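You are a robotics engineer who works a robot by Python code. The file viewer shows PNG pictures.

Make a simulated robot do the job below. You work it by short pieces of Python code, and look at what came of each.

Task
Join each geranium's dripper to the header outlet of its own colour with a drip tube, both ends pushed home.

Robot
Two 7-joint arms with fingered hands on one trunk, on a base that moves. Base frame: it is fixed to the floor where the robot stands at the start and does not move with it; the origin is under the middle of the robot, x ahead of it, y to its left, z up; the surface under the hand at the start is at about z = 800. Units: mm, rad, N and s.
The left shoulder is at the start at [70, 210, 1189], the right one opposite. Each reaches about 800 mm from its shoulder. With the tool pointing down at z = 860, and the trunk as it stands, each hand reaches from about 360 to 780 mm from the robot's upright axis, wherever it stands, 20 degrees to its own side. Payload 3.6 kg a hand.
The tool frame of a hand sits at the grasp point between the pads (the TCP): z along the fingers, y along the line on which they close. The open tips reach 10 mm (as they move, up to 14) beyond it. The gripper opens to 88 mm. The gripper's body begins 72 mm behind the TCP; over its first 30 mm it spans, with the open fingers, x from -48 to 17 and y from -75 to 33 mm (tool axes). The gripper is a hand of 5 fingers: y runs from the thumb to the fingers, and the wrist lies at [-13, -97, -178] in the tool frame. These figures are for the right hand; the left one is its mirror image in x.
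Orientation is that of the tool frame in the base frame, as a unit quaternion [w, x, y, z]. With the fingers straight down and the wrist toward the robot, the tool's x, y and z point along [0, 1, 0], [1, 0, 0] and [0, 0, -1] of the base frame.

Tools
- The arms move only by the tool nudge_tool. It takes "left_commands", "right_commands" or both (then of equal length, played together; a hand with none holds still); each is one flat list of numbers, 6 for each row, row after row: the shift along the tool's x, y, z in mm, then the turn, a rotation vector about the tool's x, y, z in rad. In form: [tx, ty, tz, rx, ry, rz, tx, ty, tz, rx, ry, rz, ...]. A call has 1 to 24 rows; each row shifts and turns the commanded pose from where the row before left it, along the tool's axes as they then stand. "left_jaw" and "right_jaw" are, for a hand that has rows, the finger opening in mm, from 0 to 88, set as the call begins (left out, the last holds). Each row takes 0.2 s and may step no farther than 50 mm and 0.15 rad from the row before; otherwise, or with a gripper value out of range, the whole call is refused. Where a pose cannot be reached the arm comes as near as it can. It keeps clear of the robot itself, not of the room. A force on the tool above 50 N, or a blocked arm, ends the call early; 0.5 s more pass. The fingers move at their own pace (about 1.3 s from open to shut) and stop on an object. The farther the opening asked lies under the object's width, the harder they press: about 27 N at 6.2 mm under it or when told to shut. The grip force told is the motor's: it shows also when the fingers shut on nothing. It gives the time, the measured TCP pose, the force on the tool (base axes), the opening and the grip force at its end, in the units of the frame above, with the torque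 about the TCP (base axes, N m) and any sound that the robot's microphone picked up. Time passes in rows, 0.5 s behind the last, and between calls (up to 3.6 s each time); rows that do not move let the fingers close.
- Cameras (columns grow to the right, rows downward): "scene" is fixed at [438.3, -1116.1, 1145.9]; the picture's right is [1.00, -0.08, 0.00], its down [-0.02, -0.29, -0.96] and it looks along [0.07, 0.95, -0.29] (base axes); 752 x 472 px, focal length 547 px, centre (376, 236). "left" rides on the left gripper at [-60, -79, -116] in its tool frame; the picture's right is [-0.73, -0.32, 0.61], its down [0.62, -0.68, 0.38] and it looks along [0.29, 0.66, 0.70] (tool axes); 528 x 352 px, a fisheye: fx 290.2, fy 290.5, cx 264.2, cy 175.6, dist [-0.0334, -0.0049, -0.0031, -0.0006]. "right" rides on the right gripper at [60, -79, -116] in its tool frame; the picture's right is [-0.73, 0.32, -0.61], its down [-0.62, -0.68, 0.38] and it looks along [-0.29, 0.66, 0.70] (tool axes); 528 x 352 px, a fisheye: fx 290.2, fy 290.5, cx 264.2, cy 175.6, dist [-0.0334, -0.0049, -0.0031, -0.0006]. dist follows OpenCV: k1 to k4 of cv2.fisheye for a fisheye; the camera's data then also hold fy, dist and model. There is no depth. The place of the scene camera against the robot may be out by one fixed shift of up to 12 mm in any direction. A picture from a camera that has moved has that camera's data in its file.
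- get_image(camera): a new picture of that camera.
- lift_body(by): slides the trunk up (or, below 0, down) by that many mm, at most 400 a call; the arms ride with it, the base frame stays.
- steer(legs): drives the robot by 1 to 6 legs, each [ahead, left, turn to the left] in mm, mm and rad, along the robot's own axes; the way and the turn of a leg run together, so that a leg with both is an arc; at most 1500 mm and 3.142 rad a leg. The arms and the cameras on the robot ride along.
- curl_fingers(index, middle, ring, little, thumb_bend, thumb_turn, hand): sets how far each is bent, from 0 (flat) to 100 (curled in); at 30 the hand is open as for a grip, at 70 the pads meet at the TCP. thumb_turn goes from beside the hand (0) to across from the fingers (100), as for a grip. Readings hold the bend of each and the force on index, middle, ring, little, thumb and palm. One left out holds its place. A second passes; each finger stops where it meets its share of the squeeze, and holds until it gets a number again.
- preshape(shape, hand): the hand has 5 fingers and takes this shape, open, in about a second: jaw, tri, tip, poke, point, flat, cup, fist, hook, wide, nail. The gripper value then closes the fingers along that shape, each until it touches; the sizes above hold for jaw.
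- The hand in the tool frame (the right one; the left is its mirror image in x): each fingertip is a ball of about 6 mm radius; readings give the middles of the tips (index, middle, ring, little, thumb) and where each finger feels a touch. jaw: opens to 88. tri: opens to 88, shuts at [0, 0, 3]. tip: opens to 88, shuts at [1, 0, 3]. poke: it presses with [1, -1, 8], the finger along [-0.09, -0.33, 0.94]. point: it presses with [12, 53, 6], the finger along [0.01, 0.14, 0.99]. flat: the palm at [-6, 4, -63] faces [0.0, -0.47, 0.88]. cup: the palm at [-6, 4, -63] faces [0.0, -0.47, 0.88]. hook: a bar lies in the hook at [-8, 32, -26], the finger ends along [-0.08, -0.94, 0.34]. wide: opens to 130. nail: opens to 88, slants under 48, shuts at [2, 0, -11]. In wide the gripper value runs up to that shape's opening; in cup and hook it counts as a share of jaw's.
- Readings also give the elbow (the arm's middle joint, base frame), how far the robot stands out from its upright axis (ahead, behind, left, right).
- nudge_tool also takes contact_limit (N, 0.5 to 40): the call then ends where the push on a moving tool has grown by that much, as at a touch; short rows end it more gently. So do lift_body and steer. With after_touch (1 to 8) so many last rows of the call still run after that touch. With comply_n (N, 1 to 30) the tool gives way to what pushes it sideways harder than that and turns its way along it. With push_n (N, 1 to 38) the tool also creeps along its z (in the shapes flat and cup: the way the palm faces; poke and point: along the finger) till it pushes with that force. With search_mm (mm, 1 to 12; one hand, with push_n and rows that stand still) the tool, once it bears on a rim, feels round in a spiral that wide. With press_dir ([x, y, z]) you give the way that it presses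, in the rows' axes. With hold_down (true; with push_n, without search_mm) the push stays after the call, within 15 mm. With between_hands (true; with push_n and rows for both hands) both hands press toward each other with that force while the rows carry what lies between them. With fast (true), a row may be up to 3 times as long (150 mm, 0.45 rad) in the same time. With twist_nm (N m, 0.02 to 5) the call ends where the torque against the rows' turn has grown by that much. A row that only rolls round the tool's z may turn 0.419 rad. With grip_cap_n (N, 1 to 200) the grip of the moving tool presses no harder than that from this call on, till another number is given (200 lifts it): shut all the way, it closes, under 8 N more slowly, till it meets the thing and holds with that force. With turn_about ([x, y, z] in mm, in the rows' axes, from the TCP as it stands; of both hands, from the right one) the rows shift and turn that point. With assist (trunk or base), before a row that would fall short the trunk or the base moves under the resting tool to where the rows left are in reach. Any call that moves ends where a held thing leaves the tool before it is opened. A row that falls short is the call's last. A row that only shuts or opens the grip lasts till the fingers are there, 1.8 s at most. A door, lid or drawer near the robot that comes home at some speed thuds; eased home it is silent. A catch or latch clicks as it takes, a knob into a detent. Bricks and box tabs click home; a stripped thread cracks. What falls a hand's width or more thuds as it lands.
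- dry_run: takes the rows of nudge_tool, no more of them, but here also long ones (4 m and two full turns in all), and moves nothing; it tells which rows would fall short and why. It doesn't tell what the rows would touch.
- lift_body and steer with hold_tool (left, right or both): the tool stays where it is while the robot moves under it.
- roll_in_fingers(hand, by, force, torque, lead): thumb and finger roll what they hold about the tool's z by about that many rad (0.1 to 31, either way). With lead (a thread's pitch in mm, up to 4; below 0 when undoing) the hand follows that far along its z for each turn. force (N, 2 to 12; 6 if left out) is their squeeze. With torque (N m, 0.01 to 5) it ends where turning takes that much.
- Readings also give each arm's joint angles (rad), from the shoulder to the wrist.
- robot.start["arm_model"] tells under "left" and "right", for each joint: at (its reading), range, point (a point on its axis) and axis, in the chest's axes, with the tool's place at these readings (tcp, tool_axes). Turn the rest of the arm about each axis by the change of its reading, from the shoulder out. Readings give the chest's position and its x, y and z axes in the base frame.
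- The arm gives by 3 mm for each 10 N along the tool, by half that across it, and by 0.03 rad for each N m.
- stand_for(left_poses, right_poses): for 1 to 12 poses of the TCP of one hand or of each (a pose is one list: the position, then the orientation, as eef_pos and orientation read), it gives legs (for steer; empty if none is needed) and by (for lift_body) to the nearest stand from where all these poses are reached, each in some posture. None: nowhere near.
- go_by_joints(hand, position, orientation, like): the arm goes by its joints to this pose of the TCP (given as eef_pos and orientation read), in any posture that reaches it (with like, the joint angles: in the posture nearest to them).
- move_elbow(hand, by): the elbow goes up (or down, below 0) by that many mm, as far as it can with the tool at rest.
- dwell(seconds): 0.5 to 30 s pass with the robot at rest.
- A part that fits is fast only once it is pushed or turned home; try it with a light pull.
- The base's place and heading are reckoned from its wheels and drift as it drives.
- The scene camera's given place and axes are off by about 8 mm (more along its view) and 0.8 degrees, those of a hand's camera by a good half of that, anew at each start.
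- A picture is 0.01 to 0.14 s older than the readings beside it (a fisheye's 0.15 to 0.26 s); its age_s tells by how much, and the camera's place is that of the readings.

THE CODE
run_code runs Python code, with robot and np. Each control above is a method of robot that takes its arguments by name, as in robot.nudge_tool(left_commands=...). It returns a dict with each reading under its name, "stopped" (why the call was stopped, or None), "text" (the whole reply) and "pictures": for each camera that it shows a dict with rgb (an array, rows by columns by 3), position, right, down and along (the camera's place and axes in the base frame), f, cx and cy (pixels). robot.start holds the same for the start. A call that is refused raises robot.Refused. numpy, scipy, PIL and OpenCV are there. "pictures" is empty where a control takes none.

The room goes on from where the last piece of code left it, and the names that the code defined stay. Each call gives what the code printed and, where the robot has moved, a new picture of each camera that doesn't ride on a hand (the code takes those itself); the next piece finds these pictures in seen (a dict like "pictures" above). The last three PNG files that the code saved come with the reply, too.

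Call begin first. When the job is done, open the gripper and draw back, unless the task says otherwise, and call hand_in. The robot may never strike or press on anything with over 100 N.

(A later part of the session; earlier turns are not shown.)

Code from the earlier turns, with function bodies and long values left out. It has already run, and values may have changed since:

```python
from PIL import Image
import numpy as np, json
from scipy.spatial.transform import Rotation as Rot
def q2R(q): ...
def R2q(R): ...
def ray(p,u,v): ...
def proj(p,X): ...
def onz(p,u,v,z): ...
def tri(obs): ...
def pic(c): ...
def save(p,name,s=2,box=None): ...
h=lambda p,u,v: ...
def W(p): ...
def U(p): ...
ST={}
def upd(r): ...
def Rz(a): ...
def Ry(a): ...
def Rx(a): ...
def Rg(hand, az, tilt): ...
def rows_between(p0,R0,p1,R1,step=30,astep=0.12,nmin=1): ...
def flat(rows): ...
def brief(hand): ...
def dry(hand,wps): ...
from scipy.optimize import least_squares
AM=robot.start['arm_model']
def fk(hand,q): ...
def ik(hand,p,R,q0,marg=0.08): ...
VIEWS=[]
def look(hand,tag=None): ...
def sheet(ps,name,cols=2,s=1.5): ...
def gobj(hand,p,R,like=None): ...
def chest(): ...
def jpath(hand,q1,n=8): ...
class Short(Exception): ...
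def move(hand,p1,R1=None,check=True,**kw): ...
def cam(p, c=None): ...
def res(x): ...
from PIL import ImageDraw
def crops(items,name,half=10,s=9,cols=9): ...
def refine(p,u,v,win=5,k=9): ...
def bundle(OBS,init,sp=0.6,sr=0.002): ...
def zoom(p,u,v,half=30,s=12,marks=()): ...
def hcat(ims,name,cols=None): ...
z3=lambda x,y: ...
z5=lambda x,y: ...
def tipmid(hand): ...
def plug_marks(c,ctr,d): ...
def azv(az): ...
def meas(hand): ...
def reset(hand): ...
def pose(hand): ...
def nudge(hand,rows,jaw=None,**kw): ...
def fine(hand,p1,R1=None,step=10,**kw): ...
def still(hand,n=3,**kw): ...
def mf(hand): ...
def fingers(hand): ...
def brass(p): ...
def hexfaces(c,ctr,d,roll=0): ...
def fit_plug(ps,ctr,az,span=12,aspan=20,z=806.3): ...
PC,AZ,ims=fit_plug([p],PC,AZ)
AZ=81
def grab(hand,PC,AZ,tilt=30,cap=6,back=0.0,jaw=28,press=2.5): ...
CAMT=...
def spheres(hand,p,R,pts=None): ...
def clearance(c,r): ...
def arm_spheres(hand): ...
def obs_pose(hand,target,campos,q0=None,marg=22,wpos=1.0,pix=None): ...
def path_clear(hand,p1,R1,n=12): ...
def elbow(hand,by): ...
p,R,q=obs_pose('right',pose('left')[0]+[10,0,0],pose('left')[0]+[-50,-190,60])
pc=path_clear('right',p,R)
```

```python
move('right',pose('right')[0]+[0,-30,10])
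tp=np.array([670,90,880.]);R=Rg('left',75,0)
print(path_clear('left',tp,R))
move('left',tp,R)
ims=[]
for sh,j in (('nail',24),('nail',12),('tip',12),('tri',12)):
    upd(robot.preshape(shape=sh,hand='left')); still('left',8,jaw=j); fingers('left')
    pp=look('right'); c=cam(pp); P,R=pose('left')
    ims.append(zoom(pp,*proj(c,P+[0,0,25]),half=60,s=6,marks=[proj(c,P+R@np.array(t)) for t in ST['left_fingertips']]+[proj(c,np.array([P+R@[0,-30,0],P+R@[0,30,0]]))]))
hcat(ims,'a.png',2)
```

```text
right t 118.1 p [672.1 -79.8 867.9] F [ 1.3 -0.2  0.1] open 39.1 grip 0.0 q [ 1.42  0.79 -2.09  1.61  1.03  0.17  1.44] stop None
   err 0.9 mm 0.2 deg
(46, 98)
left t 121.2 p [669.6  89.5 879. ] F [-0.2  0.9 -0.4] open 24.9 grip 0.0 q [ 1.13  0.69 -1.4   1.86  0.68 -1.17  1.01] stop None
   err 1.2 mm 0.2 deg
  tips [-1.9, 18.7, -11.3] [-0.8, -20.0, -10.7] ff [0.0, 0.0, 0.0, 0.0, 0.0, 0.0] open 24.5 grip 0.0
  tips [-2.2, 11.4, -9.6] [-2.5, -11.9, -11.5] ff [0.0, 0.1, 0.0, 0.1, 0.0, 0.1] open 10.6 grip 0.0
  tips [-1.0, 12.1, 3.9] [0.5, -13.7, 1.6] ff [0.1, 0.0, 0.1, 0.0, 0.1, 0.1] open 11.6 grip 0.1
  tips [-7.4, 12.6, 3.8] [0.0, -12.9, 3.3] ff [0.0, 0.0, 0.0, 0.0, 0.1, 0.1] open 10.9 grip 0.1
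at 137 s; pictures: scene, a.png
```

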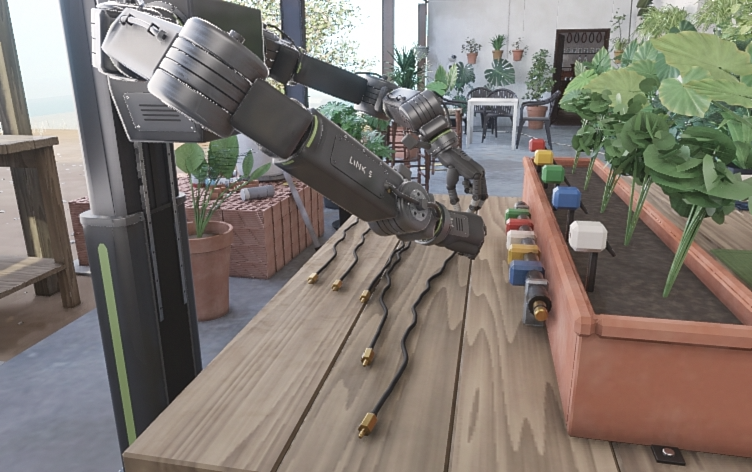

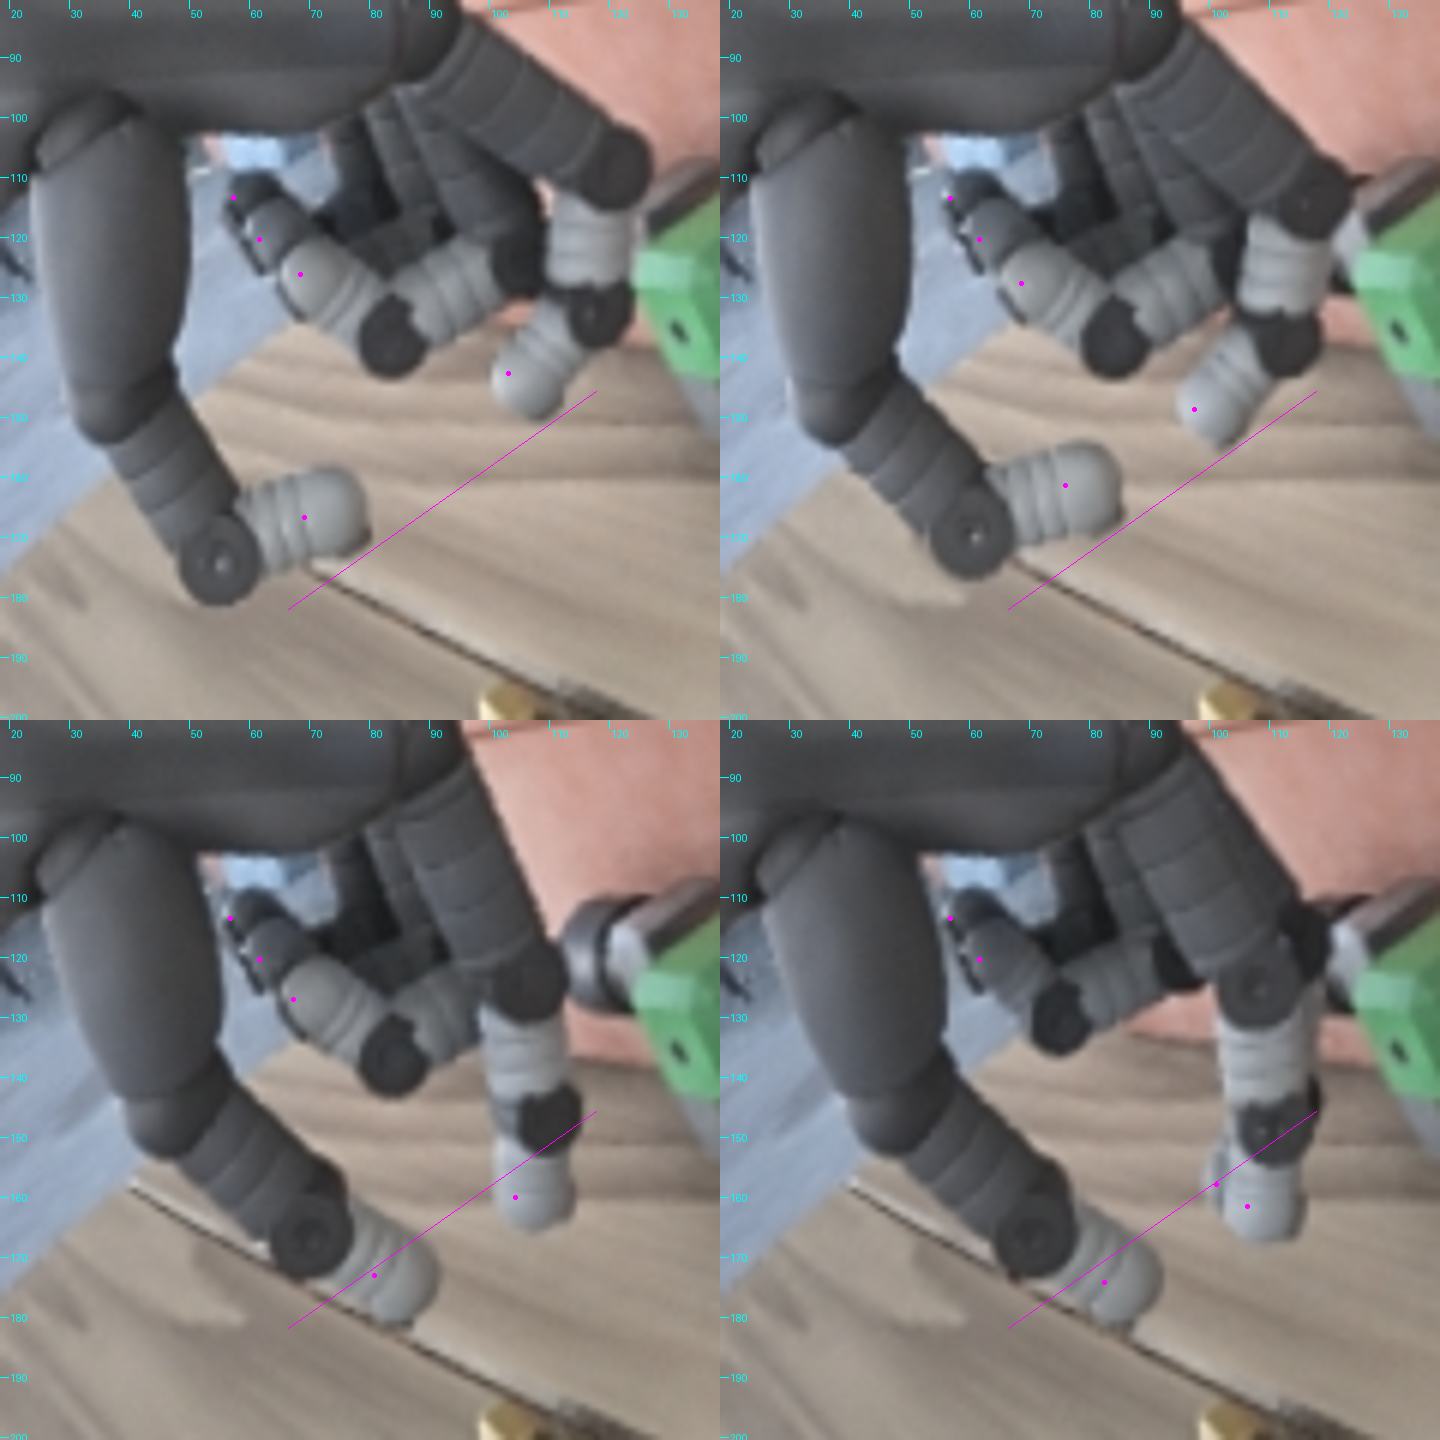

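```python
move('right',[600,-280,950])
upd(robot.preshape(shape='nail',hand='left'))
TILT=20
def NAIL(hand): return np.array([-2.0 if hand=='left' else 2.0,-0.5,-9.0])
R=Rg('left',AZ,TILT)
move('left',PC+[0,0,35]-R@NAIL('left'),R,jaw=26); still('left',4)
p=look('left'); PC,AZ,ims=fit_plug([p],PC,AZ); hcat(ims,'a.png'); fingers('left')
```

```text
right t 140.2 p [ 599.7 -281.3  950.7] F [-0.1  1.2 -0.7] open 39.1 grip 0.2 q [ 2.02  1.36 -2.54  1.78 -0.02  0.54  2.37] stop None
   err 1.5 mm 0.2 deg
left t 142.6 p [679.5 150.9 836.9] F [-1.4 -0.6  0.2] open 29.4 grip 7.0 q [ 1.1   0.65 -1.52  1.79  0.42 -1.36  1.02] stop None
   err 4.2 mm 0.3 deg
plug [674.3 151.1 806.3] az 80.1 score 471
  tips [-1.1, 19.1, -9.3] [-2.1, -20.4, -11.9] ff [0.1, 0.0, 0.0, 0.0, 0.0, 0.0] open 26.2 grip 0.0
at 144 s; pictures: scene, a.png
```

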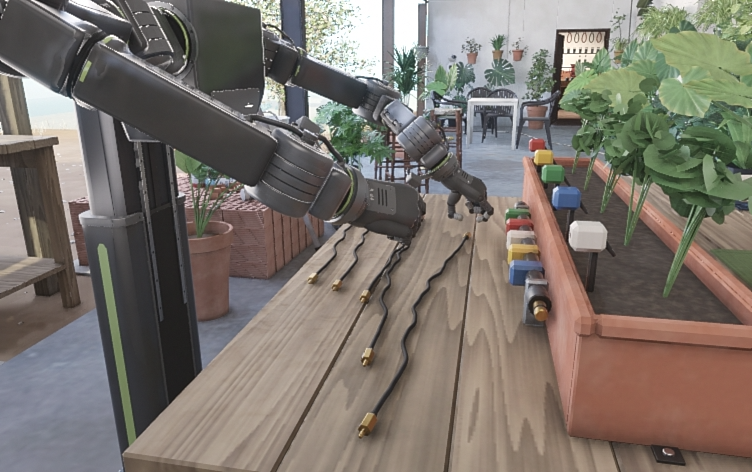

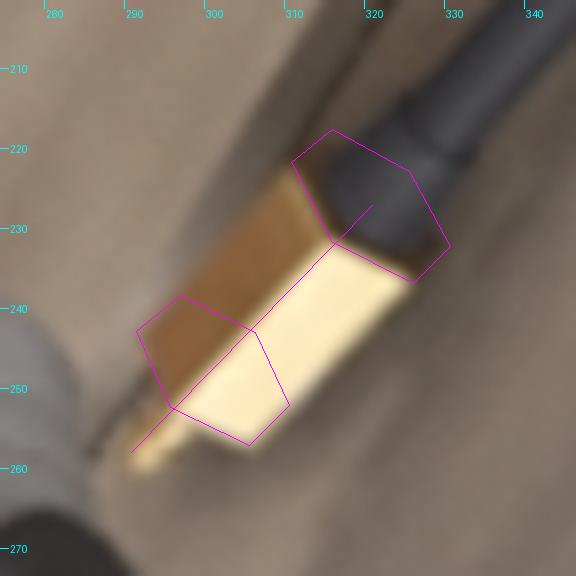

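```python
def grab(hand,PC,AZ,tilt=20,cap=5,back=0.0,jaw=26,press=3):
    R=Rg(hand,AZ,tilt); G=PC-back*azv(AZ)-R@NAIL(hand)
    fine(hand,G+[0,0,18],R,jaw=jaw)
    fine(hand,G+[0,0,7],R)
    r=nudge(hand,rows_between(*pose(hand),G+[0,0,-5],R,step=1),contact_limit=2.0); print('touch',(pose(hand)[0]-G).round(1),bool(r['stopped'])); fingers(hand); print('  ',r.get(hand+'_touch'))
    r=still(hand,12,jaw=0,grip_cap_n=cap,push_n=press,press_dir=[float(x) for x in R.T@[0,0,-1]])
    print('shut',(pose(hand)[0]-G).round(1),r['stopped'],mf(hand)); fingers(hand); print('  ',r.get(hand+'_touch'))
    return r
AZ=81
grab('left',PC,AZ)
p1=look('left')
r=fine('left',pose('left')[0]+[0,0,16],step=4); brief('left'); fingers('left'); print(r.get('left_touch'))
p2=look('left')
hcat([zoom(p,260,235,half=45,s=8) for p in (p1,p2)],'b.png')
```

```text
touch [-0.3  1.1 -0.1] True
  tips [-1.7, 19.7, -11.5] [-2.1, -20.4, -11.9] ff [0.0, 0.0, 0.0, 0.1, 0.0, 0.0] open 27.4 grip 0.1
   None
shut [-0.4  0.4 -1.2] None [0.35 0.17 2.92]
  tips [-3.1, 8.0, -10.2] [-1.3, -13.0, -11.9] ff [6.4, 0.0, 0.0, 0.0, 4.1, 0.0] open 8.5 grip 5.0
   [[-4.3, 4.6, -8.3], None, None, None, [-2.2, -9.8, -10.1]]
left t 152.6 p [674.8 156.3 812.4] F [-0.5  0.2 -1.1] open 6.7 grip 2.3 q [ 1.07  0.66 -1.54  1.77  0.38 -1.33  1.04] stop None
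  tips [-3.1, 8.0, -10.2] [-1.3, -13.0, -11.9] ff [2.6, 0.1, 0.0, 0.0, 2.5, 0.0] open 6.7 grip 2.3
[[-2.2, 3.7, -6.8], None, None, None, [-0.6, -8.5, -7.1]]
at 153 s; pictures: scene, b.png
```

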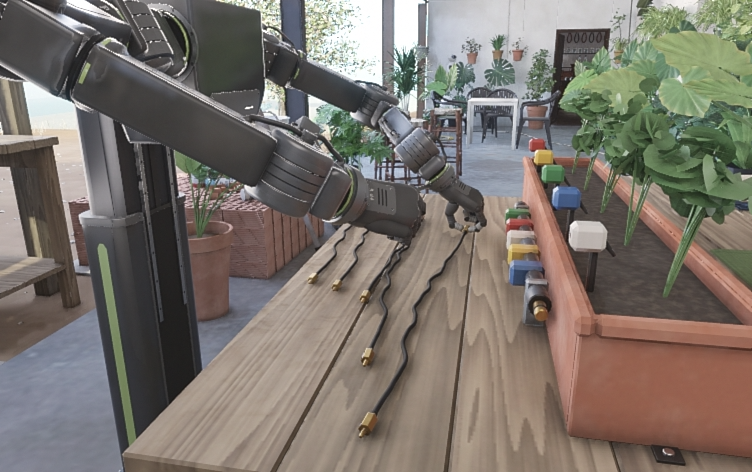

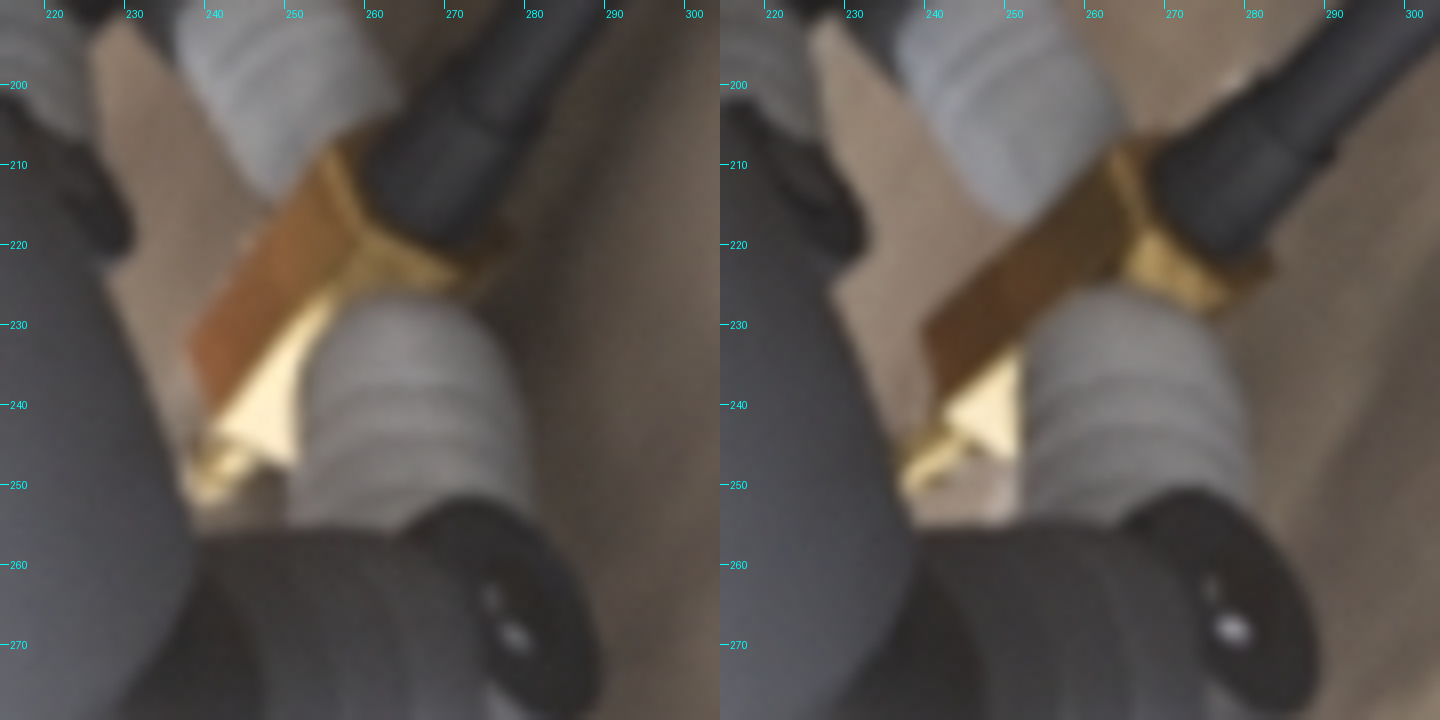

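```python
ps=[]
for cap in (5,9):
    r=still('left',6,jaw=0,grip_cap_n=cap); print(cap,r['stopped']); fingers('left'); print('  ',r.get('left_touch')); ps.append(look('left'))
    if r['stopped']: break
hcat([zoom(p,260,235,half=45,s=8) for p in ps],'b.png'); print(r['text'])
```

```text
5 None
  tips [-3.1, 8.0, -10.2] [-1.3, -13.0, -11.9] ff [2.4, 0.1, 0.0, 0.0, 2.6, 0.0] open 6.7 grip 3.0
   [[-2.6, 3.8, -6.7], None, None, None, [-1.0, -8.0, -7.0]]
9 None
  tips [-3.2, 7.3, -9.9] [-3.1, -13.7, -10.8] ff [3.5, 0.1, 0.0, 0.0, 3.8, 0.0] open 6.1 grip 3.8
   [[-1.5, 4.2, -6.3], None, None, None, [-1.1, -8.4, -7.0]]
time: 155.3
left_eef_pos: [691.3, -35.4, 811.5]
left_orientation: [-0.093, 0.831, 0.529, 0.148]
left_contact_force: [0.7, 0.5, -0.2]
left_mean force: [0.13, 0.3, -0.03]
left_moment: [0.02, -0.02, -0.02]
left_opening: 6.1
left_finger_force: 3.8
left_shape: nail
left_bend: [74.0, 98.0, 100.0, 100.0, 50.0, 100.0]
left_finger forces: [3.5, 0.1, 0.0, 0.0, 3.8, 0.0]
left_fingertips: [[-3.2, 7.3, -9.9], [7.9, -2.3, -46.8], [20.9, -4.9, -51.7], [30.8, -6.1, -56.3], [-3.1, -13.7, -10.8]]
left_touch: [[-1.5, 4.2, -6.3], -, -, -, [-1.1, -8.4, -7.0]]
left_joint angles: [1.07, 0.656, -1.539, 1.768, 0.38, -1.332, 1.04]
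left_elbow: [515.5, 239.2, 1053.6]
right_eef_pos: [498.8, -435.8, 951.1]
right_orientation: [-0.28, 0.654, 0.609, 0.349]
right_contact_force: [0.2, 0.1, -1.0]
right_mean force: [0.1, 0.01, -0.02]
right_moment: [-0.05, 0.04, 0.0]
right_opening: 39.1
right_finger_force: 0.1
right_shape: tip
right_bend: [52.0, 93.0, 95.0, 96.0, 54.0, 100.0]
right_finger forces: [0.0, 0.0, 0.0, 0.0, 0.0, 0.0]
right_fingertips: [[0.1, 24.7, 2.5], [-6.2, -3.7, -38.6], [-20.9, -6.5, -46.6], [-30.8, -6.7, -52.4], [-0.2, -27.1, 1.2]]
right_joint angles: [2.032, 1.37, -2.538, 1.778, -0.042, 0.536, 2.402]
right_elbow: [128.0, -568.6, 1187.3]
left joints allow a turn about the tool's z of: [2.269, -0.175]
trunk travel left (down, up): [-712.0, 228.0]
robot x, y, heading: [124.9, -39.1, -0.28]
stands out: [587.0, 267.0, 437.0, 574.0]
chest position: [126.3, -38.4, 1176.3]
chest axes: [[0.9601, -0.2797, -0.0025], [0.2797, 0.9601, 0.0009], [0.0022, -0.0016, 1.0]]
at 155 s; pictures: scene, b.png
```

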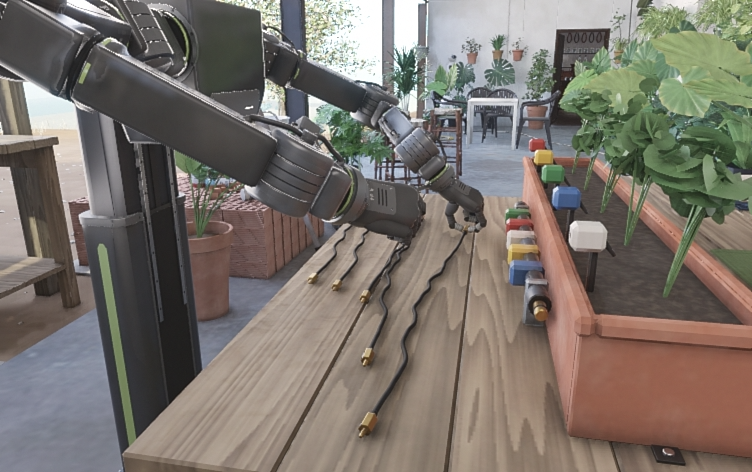

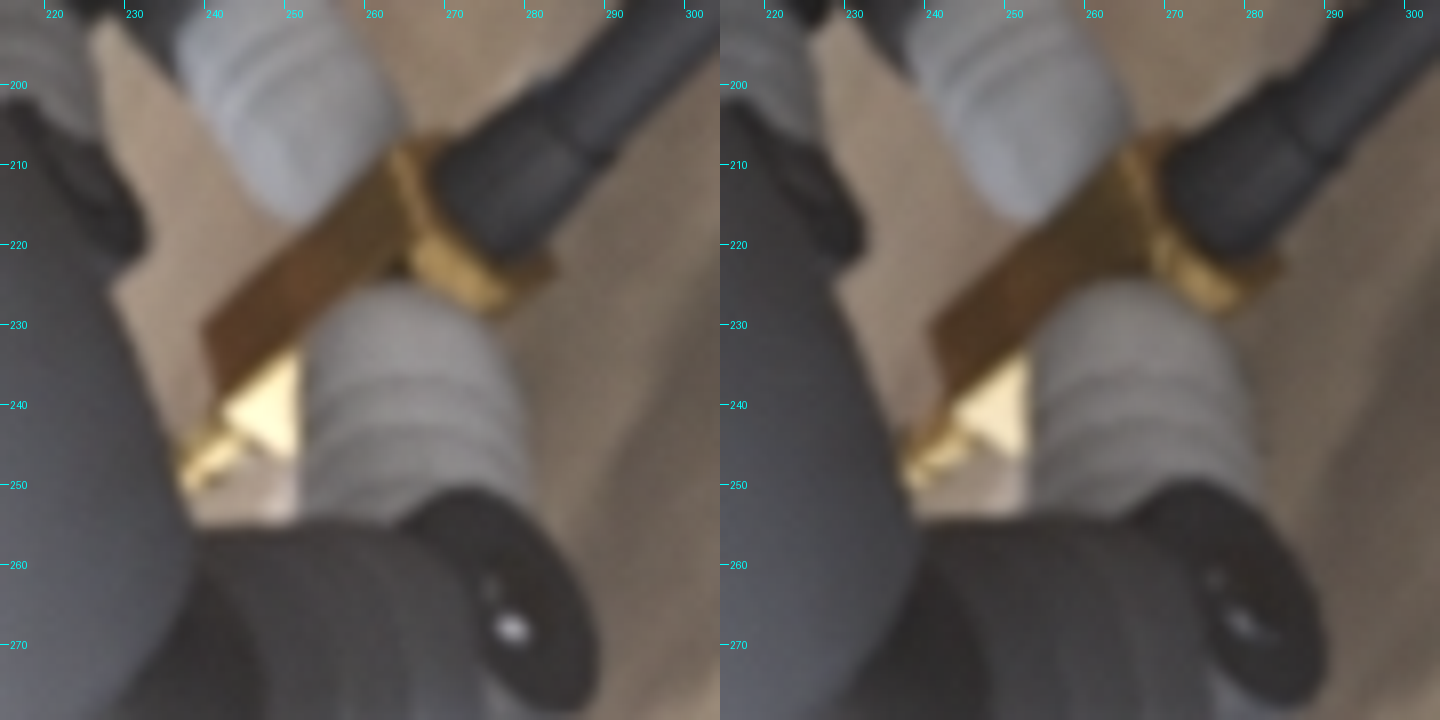

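```python
ps=[]
for cap in (9,9,14,14):
    r=still('left',10,jaw=0,grip_cap_n=cap); print(cap,r['stopped']); fingers('left'); print('  ',r.get('left_touch'),r['left_bend']); ps.append(look('left'))
    if r['stopped']: break
hcat([zoom(p,260,235,half=45,s=6) for p in ps],'b.png',2)
```

```text
9 None
  tips [-3.2, 7.3, -9.9] [-3.1, -13.7, -10.8] ff [3.5, 0.0, 0.0, 0.0, 3.5, 0.0] open 6.1 grip 3.9
   [[-2.0, 3.6, -6.9], None, None, None, [-1.7, -8.3, -6.4]] [74.0, 98.0, 100.0, 100.0, 50.0, 100.0]
9 None
  tips [-3.2, 7.3, -9.9] [-3.1, -13.7, -10.8] ff [3.6, 0.0, 0.0, 0.0, 3.8, 0.0] open 6.1 grip 4.0
   [[-2.4, 3.3, -6.7], None, None, None, [-0.8, -7.6, -6.9]] [74.0, 98.0, 100.0, 100.0, 50.0, 100.0]
14 None
  tips [-3.2, 7.3, -9.9] [-3.1, -13.7, -10.8] ff [6.4, 0.1, 0.0, 0.0, 6.2, 0.0] open 6.0 grip 6.5
   [[-1.2, 4.2, -7.3], None, None, None, [-0.9, -9.0, -6.0]] [74.0, 100.0, 100.0, 100.0, 50.0, 100.0]
14 None
  tips [-3.2, 7.3, -9.9] [-2.3, -11.6, -10.8] ff [6.4, 0.0, 0.1, 0.0, 6.5, 0.0] open 6.0 grip 6.2
   [[-1.2, 4.6, -6.7], None, None, None, [0.0, -7.9, -8.0]] [74.0, 100.0, 100.0, 100.0, 50.0, 100.0]
at 164 s; pictures: scene, b.png
```

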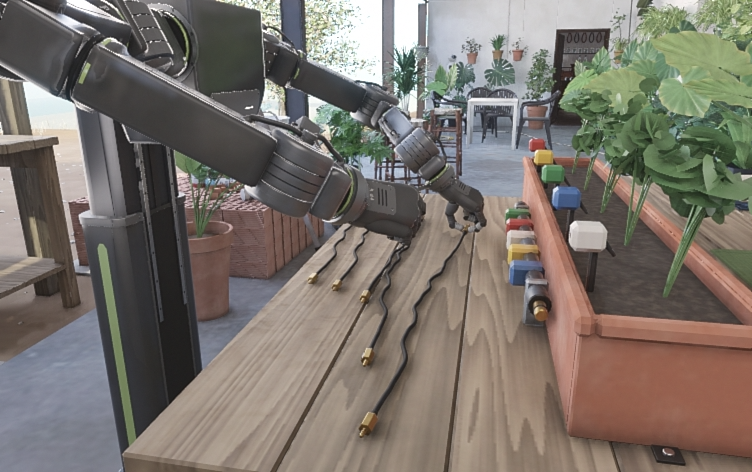

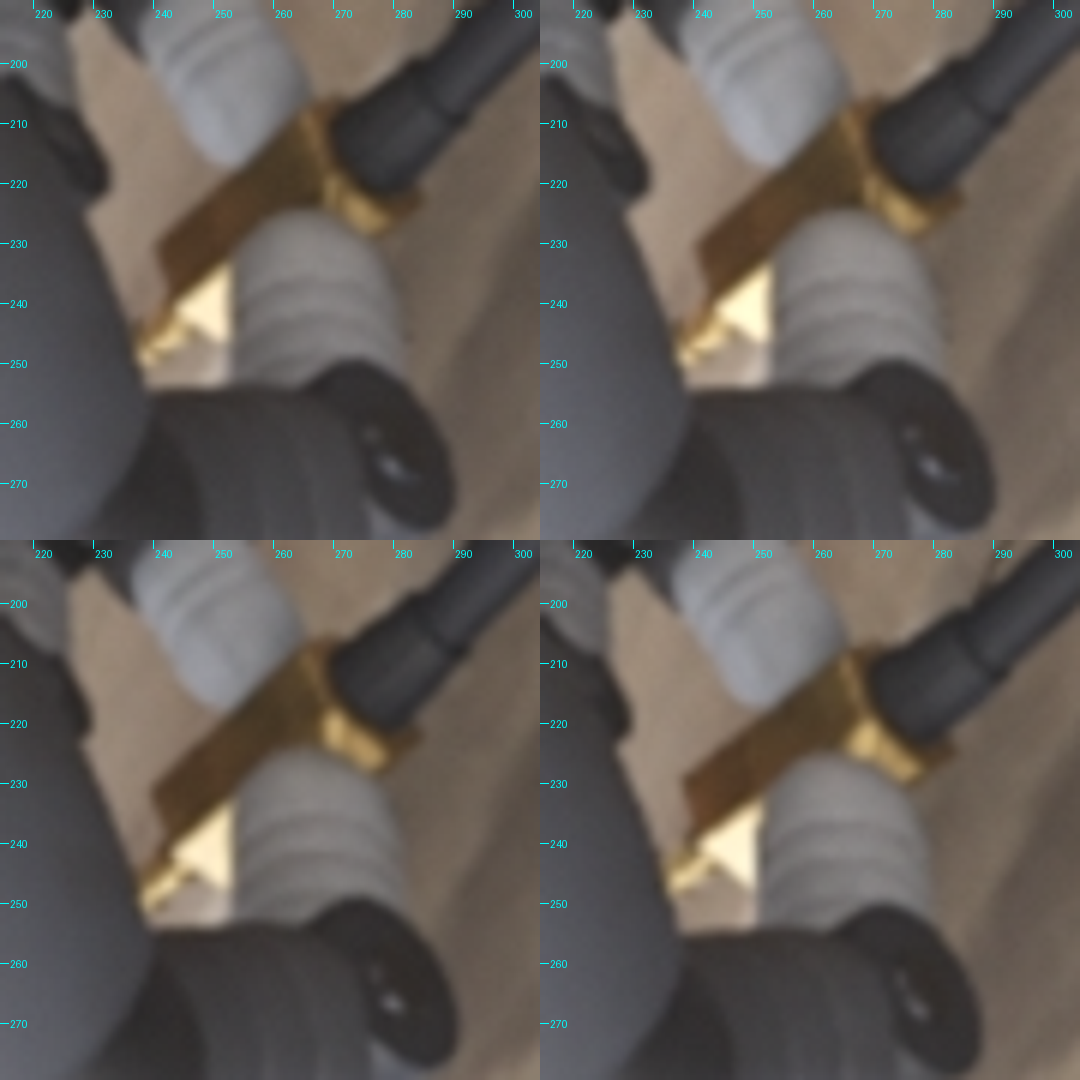

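```python
ps=[]
for cap in (20,200,200,200):
    r=still('left',10,jaw=0,grip_cap_n=cap); print(cap,r['stopped']); fingers('left'); print('  ',r.get('left_touch'),r['left_bend']); ps.append(look('left'))
    if r['stopped']: break
hcat([zoom(p,260,235,half=45,s=6) for p in ps],'b.png',2)
```

```text
20 None
  tips [-4.1, 6.7, -10.7] [-2.3, -11.6, -10.8] ff [8.9, 0.1, 0.0, 0.1, 9.1, 0.1] open 5.4 grip 8.7
   [[-2.6, 3.7, -7.1], None, None, None, [-1.5, -8.3, -6.0]] [75.0, 100.0, 100.0, 100.0, 50.0, 100.0]
200 None
  tips [-2.8, 7.2, -11.7] [-3.0, -11.8, -11.0] ff [11.3, 0.0, 0.0, 0.0, 11.0, 0.0] open 5.5 grip 12.0
   [[-1.8, 3.4, -8.2], None, None, None, [-0.4, -9.5, -6.6]] [75.0, 100.0, 100.0, 100.0, 50.0, 100.0]
200 None
  tips [-3.3, 6.9, -10.4] [-3.0, -11.8, -11.0] ff [12.1, 0.0, 0.0, 0.0, 11.8, 0.0] open 4.3 grip 12.5
   [[-2.2, 3.9, -6.9], None, None, None, [-0.5, -8.0, -4.8]] [74.0, 100.0, 100.0, 100.0, 50.0, 100.0]
200 None
  tips [-3.3, 6.9, -10.4] [-3.0, -11.8, -11.0] ff [12.2, 0.0, 0.1, 0.0, 11.8, 0.0] open 4.3 grip 11.8
   [[-2.2, 4.4, -7.3], None, None, None, [-0.2, -7.6, -5.4]] [74.0, 100.0, 100.0, 100.0, 50.0, 100.0]
at 172 s; pictures: scene, b.png
```

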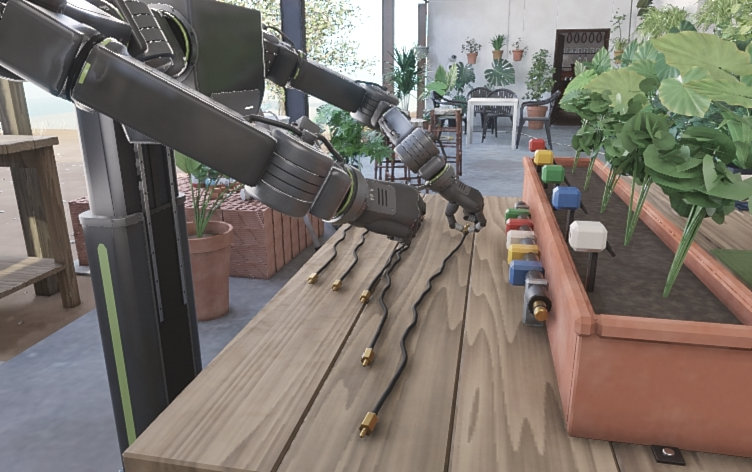

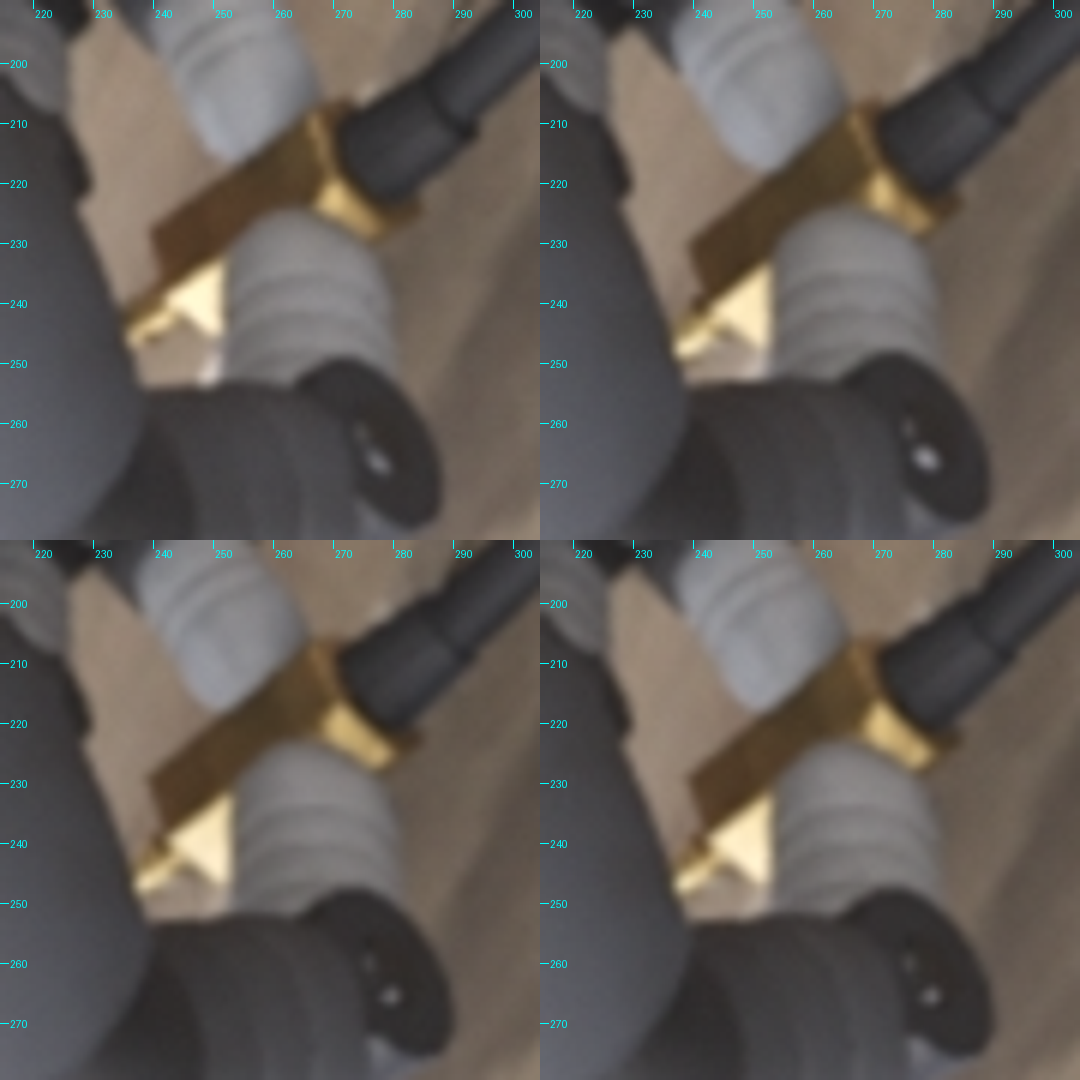

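```python
def carry(hand,p,R,step=12,astep=0.06,**kw):
    r=move(hand,p,R,step=step,astep=astep,**kw); fingers(hand); return r
r=carry('left',[670,140,850],Rg('left',81,5))
if not r['stopped']: r=carry('left',[665,70,850],Rg('left',40,5))
if not r['stopped']: r=carry('left',[680,-5,845],Rg('left',0,5))
still('left'); p=look('left'); save(p,'a.png'); print(U(ST['left_elbow']))
# rim: intersect the planes through the rim's edges from two views
def line_uz(c,pix):
    o,d=ray(c,*pix); return o[[0,2]],d[[0,2]]
def isect(a,b):
    t=np.linalg.solve(np.array([a[1],-b[1]]).T,b[0]-a[0]); return a[0]+t[0]*a[1]
idx=[i for i,v in enumerate(VIEWS) if v['hand']=='right'][6]
ims=[]
for i in (idx,1):
    c=cam(VIEWS[i]); im=Image.fromarray(VIEWS[i]['rgb']).resize((1056,704),Image.BICUBIC); d=ImageDraw.Draw(im)
    for (u_,z_,col) in ((790,940,(255,0,255)),(790,920,(0,255,255)),(800,800,(0,0,255))):
        P=proj(c,np.array([[u_-0.008*v_,v_,z_] for v_ in range(-300,300,10)]))*2+.5; d.line([tuple(x) for x in P],fill=col)
    ims.append(im)
hcat(ims,'b.png',1)
```

```text
left t 173.7 p [671.3 140.4 850.6] F [-0.7 -0.2 -0.4] open 4.3 grip 12.4 q [ 1.07  0.76 -1.41  1.86  0.57 -1.19  1.05] stop None
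   err 1.5 mm 0.1 deg
  tips [-3.3, 6.9, -10.4] [-3.0, -11.8, -11.0] ff [10.9, 0.1, 0.0, 0.1, 11.1, 0.0] open 4.3 grip 12.4
left t 176.5 p [664.2  69.7 850.4] F [ 0.3  0.1 -0.3] open 4.2 grip 12.5 q [ 1.18  0.69 -1.52  1.74  0.97 -0.82  0.3 ] stop None
   err 0.9 mm 0.2 deg
  tips [-3.3, 6.9, -10.4] [-3.0, -11.8, -11.0] ff [11.1, 0.0, 0.0, 0.0, 11.2, 0.0] open 4.2 grip 12.5
left t 179.4 p [680.5  -5.2 844.7] F [-0.8  0.6 -0.2] open 3.6 grip 12.4 q [ 1.22  0.4  -1.5   1.3   1.7  -0.89 -0.87] stop None
   err 0.6 mm 0.3 deg
  tips [-5.4, 6.8, -10.0] [-1.3, -11.1, -11.8] ff [11.7, 0.0, 0.0, 0.1, 11.5, 0.0] open 3.6 grip 12.4
[ 472.35   302.167 1076.5  ]
at 180 s; pictures: scene, a.png, b.png
```

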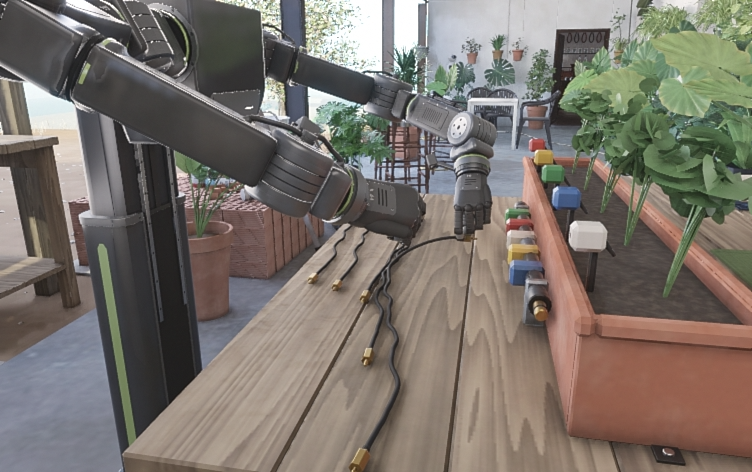

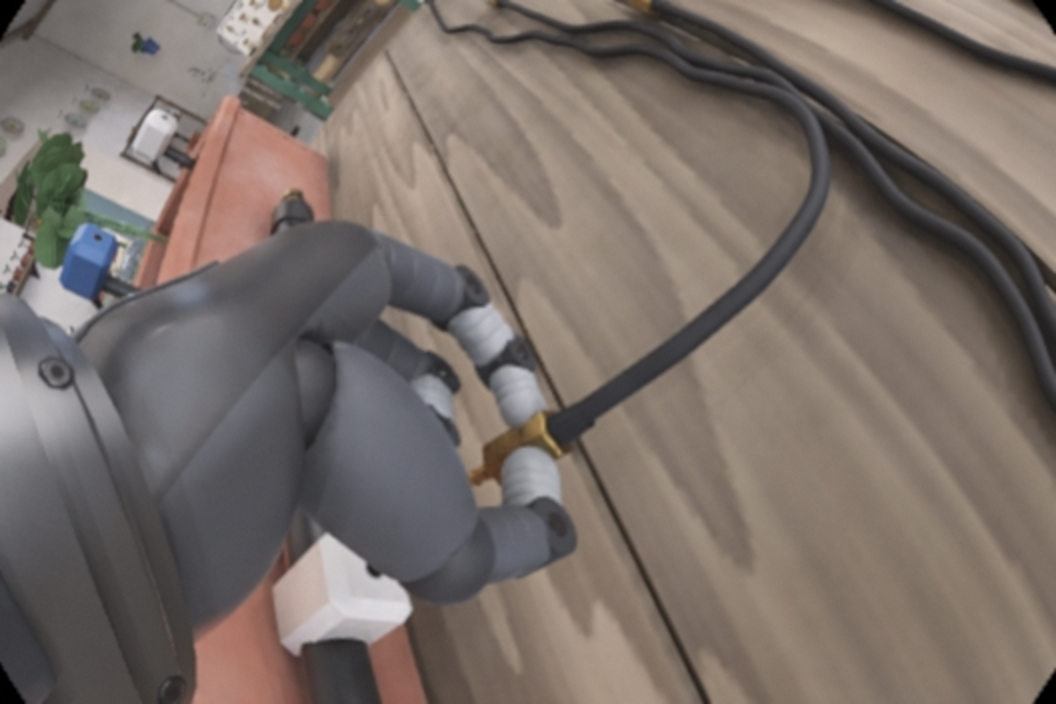

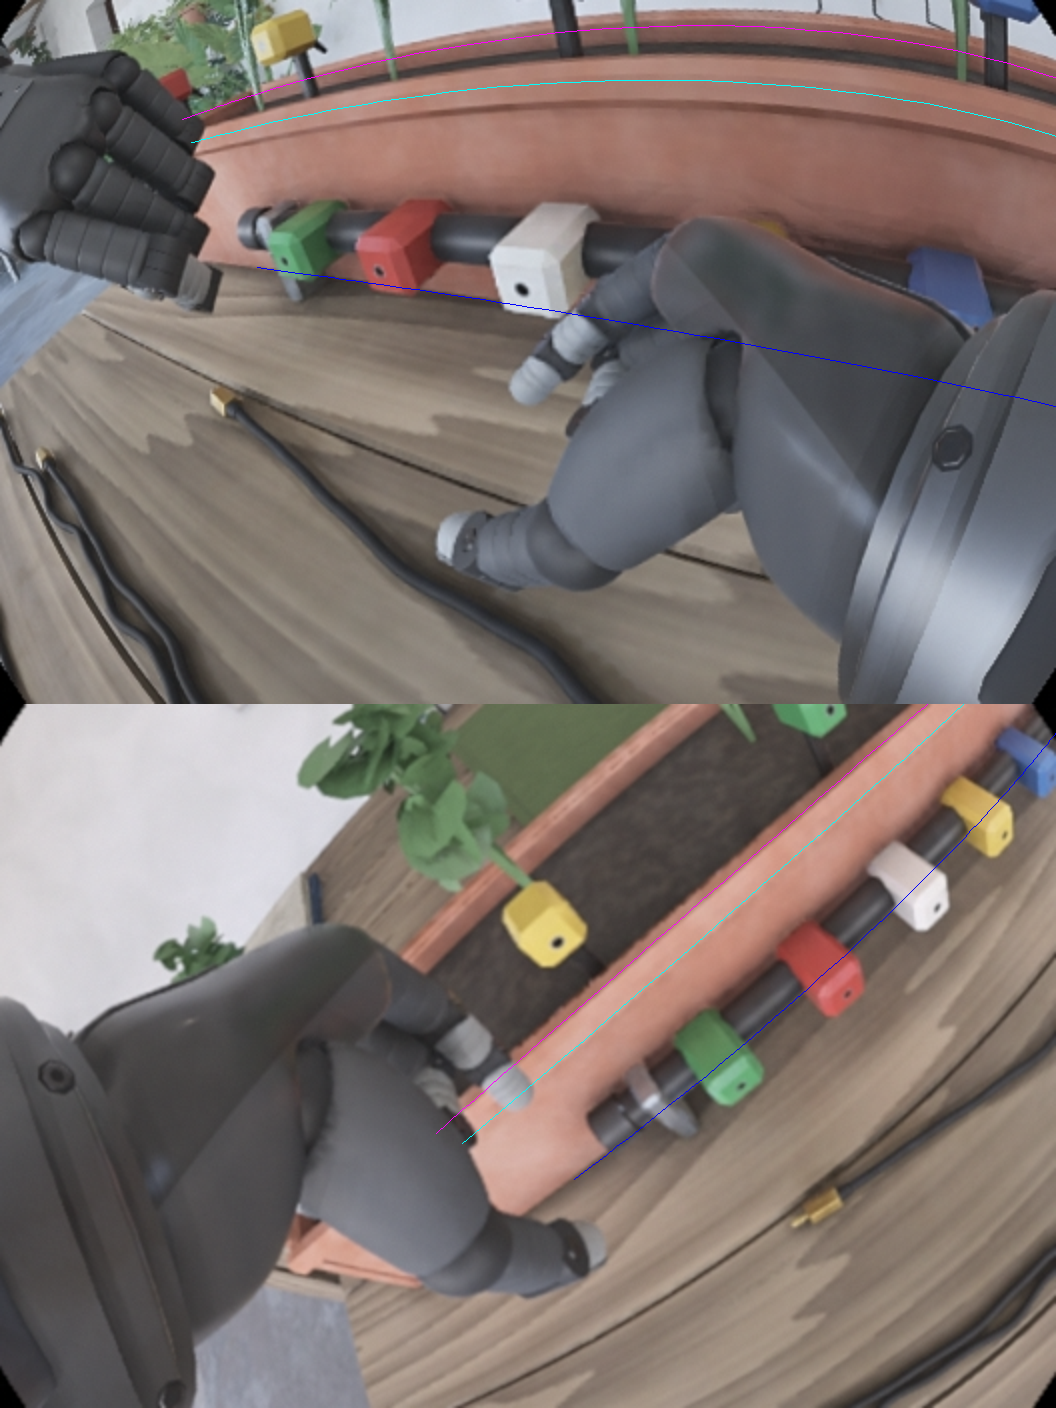

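```python
elbow('right',-140)
EXTRA=[]
_as=arm_spheres
def arm_spheres(hand): return _as(hand)+EXTRA
def polyspheres(P,r=0):
    P=np.array(P,float); o=[]
    for a,b in zip(P[:-1],P[1:]):
        n=int(np.ceil(np.linalg.norm(b-a)/25)); o+=[(a+(b-a)*t/n,r) for t in range(n)]
    return o
EXTRA=polyspheres([[680,-5,850],[620,-25,835],[575,-70,810]],-5)
tg=np.array([725,-7,850.])
p,R,q=obs_pose('right',tg,tg+[-70,-190,50],pix=(170,130))
pc=path_clear('right',p,R); print(pc,dry('right',[(p,R)]))
```

```text
elbow [ 241. -506. 1095.] [ 0.2   1.32 -0.42  1.78 -0.83  0.7   3.  ] None
obs right tcp [747. -90. 937.] cam-target [ -75. -195.   49.] uv [137. 115.] elbow [ 432. -403. 1121.] q [ 1.38  0.76 -1.93  1.43 -2.44 -0.58  2.8 ] pen 0
(22, 32) every row is in reach
right fingertips at the last pose, as now bent (base frame): [[693.0, -268.0, 945.0], [661.0, -306.0, 956.0], [661.0, -314.0, 970.0], [660.0, -320.0, 980.0], [697.0, -316.0, 926.0]]
at 182 s; pictures: scene
```

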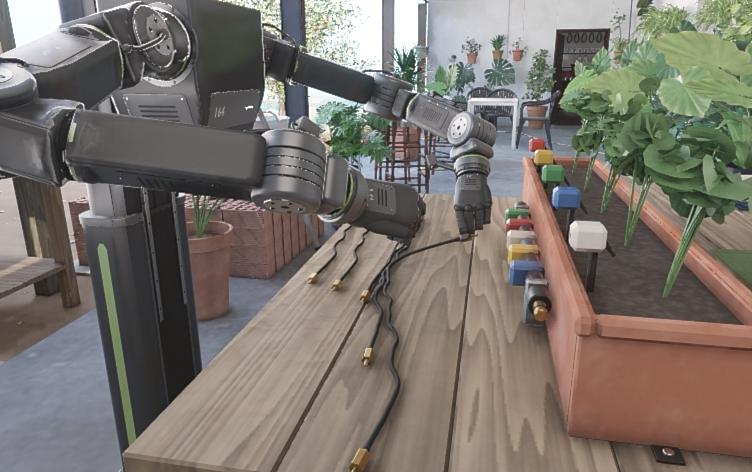

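```python
tp=np.array([580,-330,1020.]);tR=Rg('right',-35,20)
q1,e=ik('right',tp-chest(),tR,np.array([0.7,1.4,-0.7,2.0,1.8,-0.9,-0.3])); print(q1,e)
jpath('right',q1)
p=look('left'); hcat([zoom(p,260,225,half=45,s=8)],'b.png'); fingers('left')
```

```text
[ 0.722  1.581 -0.679  2.161  1.56  -0.883 -0.479] 0.00225365313537834
0.00 [ 598. -277.  954.] elbow [ 243. -505. 1096.] wrist [ 524. -443. 1044.]
0.12 [ 630. -270. 1009.] elbow [ 245. -507. 1107.] wrist [ 526. -435. 1067.]
0.25 [ 660. -278. 1053.] elbow [ 246. -509. 1119.] wrist [ 525. -426. 1088.]
0.38 [ 683. -297. 1079.] elbow [ 246. -512. 1130.] wrist [ 522. -418. 1108.]
0.50 [ 694. -319. 1085.] elbow [ 244. -513. 1141.] wrist [ 518. -410. 1128.]
0.62 [ 690. -337. 1075.] elbow [ 241. -515. 1152.] wrist [ 511. -402. 1146.]
0.75 [ 668. -346. 1054.] elbow [ 237. -516. 1162.] wrist [ 504. -395. 1162.]
0.88 [ 630. -343. 1034.] elbow [ 232. -517. 1172.] wrist [ 495. -388. 1177.]
1.00 [ 580. -330. 1020.] elbow [ 225. -518. 1181.] wrist [ 484. -381. 1191.]
  tips [-2.7, 7.6, -9.7] [-4.1, -12.3, -10.8] ff [11.8, 0.0, 0.0, 0.1, 12.4, 0.1] open 4.2 grip 11.6
at 182 s; pictures: b.png
```

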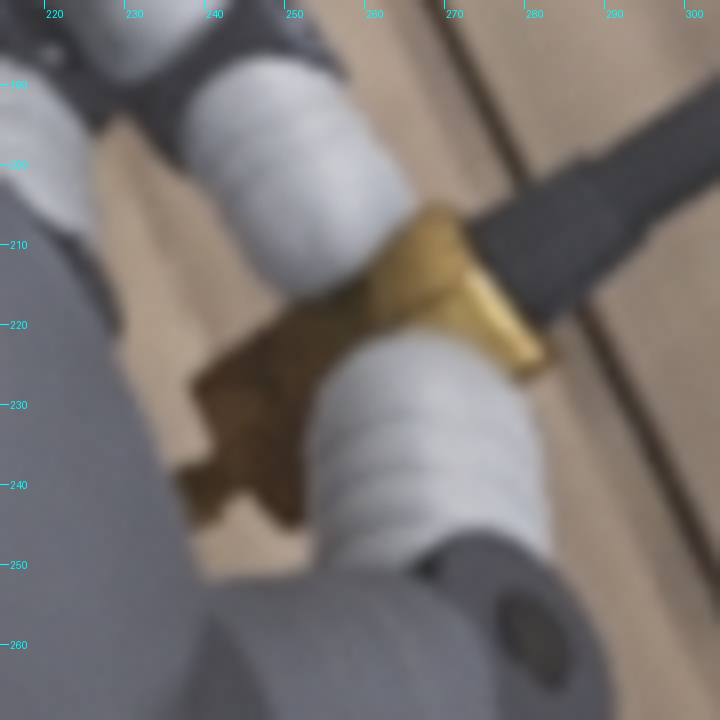

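```python
gobj('right',tp,tR,q1); reset('right')
def obs_pose(hand,target,campos,q0=None,marg=22,wpos=1.0,pix=None,j6=-0.6,wpix=0.3):
    other='left' if hand=='right' else 'right'; OS=arm_spheres(other); ch=chest()
    q0=np.array(ST[hand+'_joint angles']) if q0 is None else np.array(q0)
    rg=np.array(AM[hand]['range']); lo=rg[:,0]+0.2; hi=rg[:,1]-0.2; hi[5]=j6; lo[3]=0.6
    pix=pix or ((175,140) if hand=='right' else (353,140)); target=np.asarray(target,float)
    def f(q):
        p,R,pts=fk(hand,q); p=p+ch; pts=pts+ch; cp=p+R@CAMT[hand][0]; d=(R@CAMT[hand][1]).T@(target-cp)
        th=np.arctan2(np.hypot(d[0],d[1]),d[2]); uv=np.array([264,176])+285*th*d[:2]/np.hypot(d[0],d[1])
        o=list(wpos*(cp-campos))+list((uv-pix)*wpix)+list(6*(q-q0))
        for c_,r_ in spheres(hand,p,R,pts):
            o+=list(4*np.maximum(0,marg-clearance(c_,r_)))
            o.append(4*max(0,marg+10-min(np.linalg.norm(c_-a)-r_-b for a,b in OS)))
        f.info=(p,R,cp,uv,pts[3]); return np.array(o)
    s=least_squares(f,np.clip(q0,lo+.01,hi-.01),bounds=(lo,hi),max_nfev=80); f(s.x); p,R,cp,uv,el=f.info
    print('obs',hand,'tcp',p.round(),'cam-target',(cp-target).round(),'uv',uv.round(),'elbow',el.round(),'q',s.x.round(2),'pen %.0f'%(np.abs(s.fun[12:]).max()/4))
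    return p,R,s.x
tg=np.array([715,-7,850.])
p,R,q=obs_pose('right',tg,tg+[-50,-190,70],pix=(190,110))
pc=path_clear('right',p,R); print(pc)
if min(pc)>10:
    move('right',p,R); still('right'); print(U(ST['right_elbow']))
    pr=look('right'); pl=look('left'); save(pr,'a.png'); hcat([zoom(pr,*proj(cam(pr),pose('left')[0]+[5,0,8]),half=45,s=8),zoom(pl,260,225,half=45,s=8)],'b.png')
```

```text
right t 185.9 p [ 599.4 -281.8  951.1] F [ 0.8 -0.6 -0.2] open 39.1 grip 0.1 q [ 0.82  1.58 -0.75  2.17  1.56 -0.91 -0.48] stop None
obs right tcp [749. -90. 914.] cam-target [ -62. -201.   72.] uv [160. 142.] elbow [ 402. -345.  984.] q [ 0.73  0.5  -0.63  1.26  1.91 -0.96 -1.86] pen 1
(21, 31)
right t 189.4 p [749.4 -90.3 912.8] F [ 0.1 -0.6 -0.6] open 39.1 grip 0.0 q [ 0.74  0.52 -0.65  1.27  1.94 -0.94 -1.87] stop None
   err 1.5 mm 0.4 deg
[ 399.69  -350.896  989.2  ]
at 190 s; pictures: scene, a.png, b.png
```

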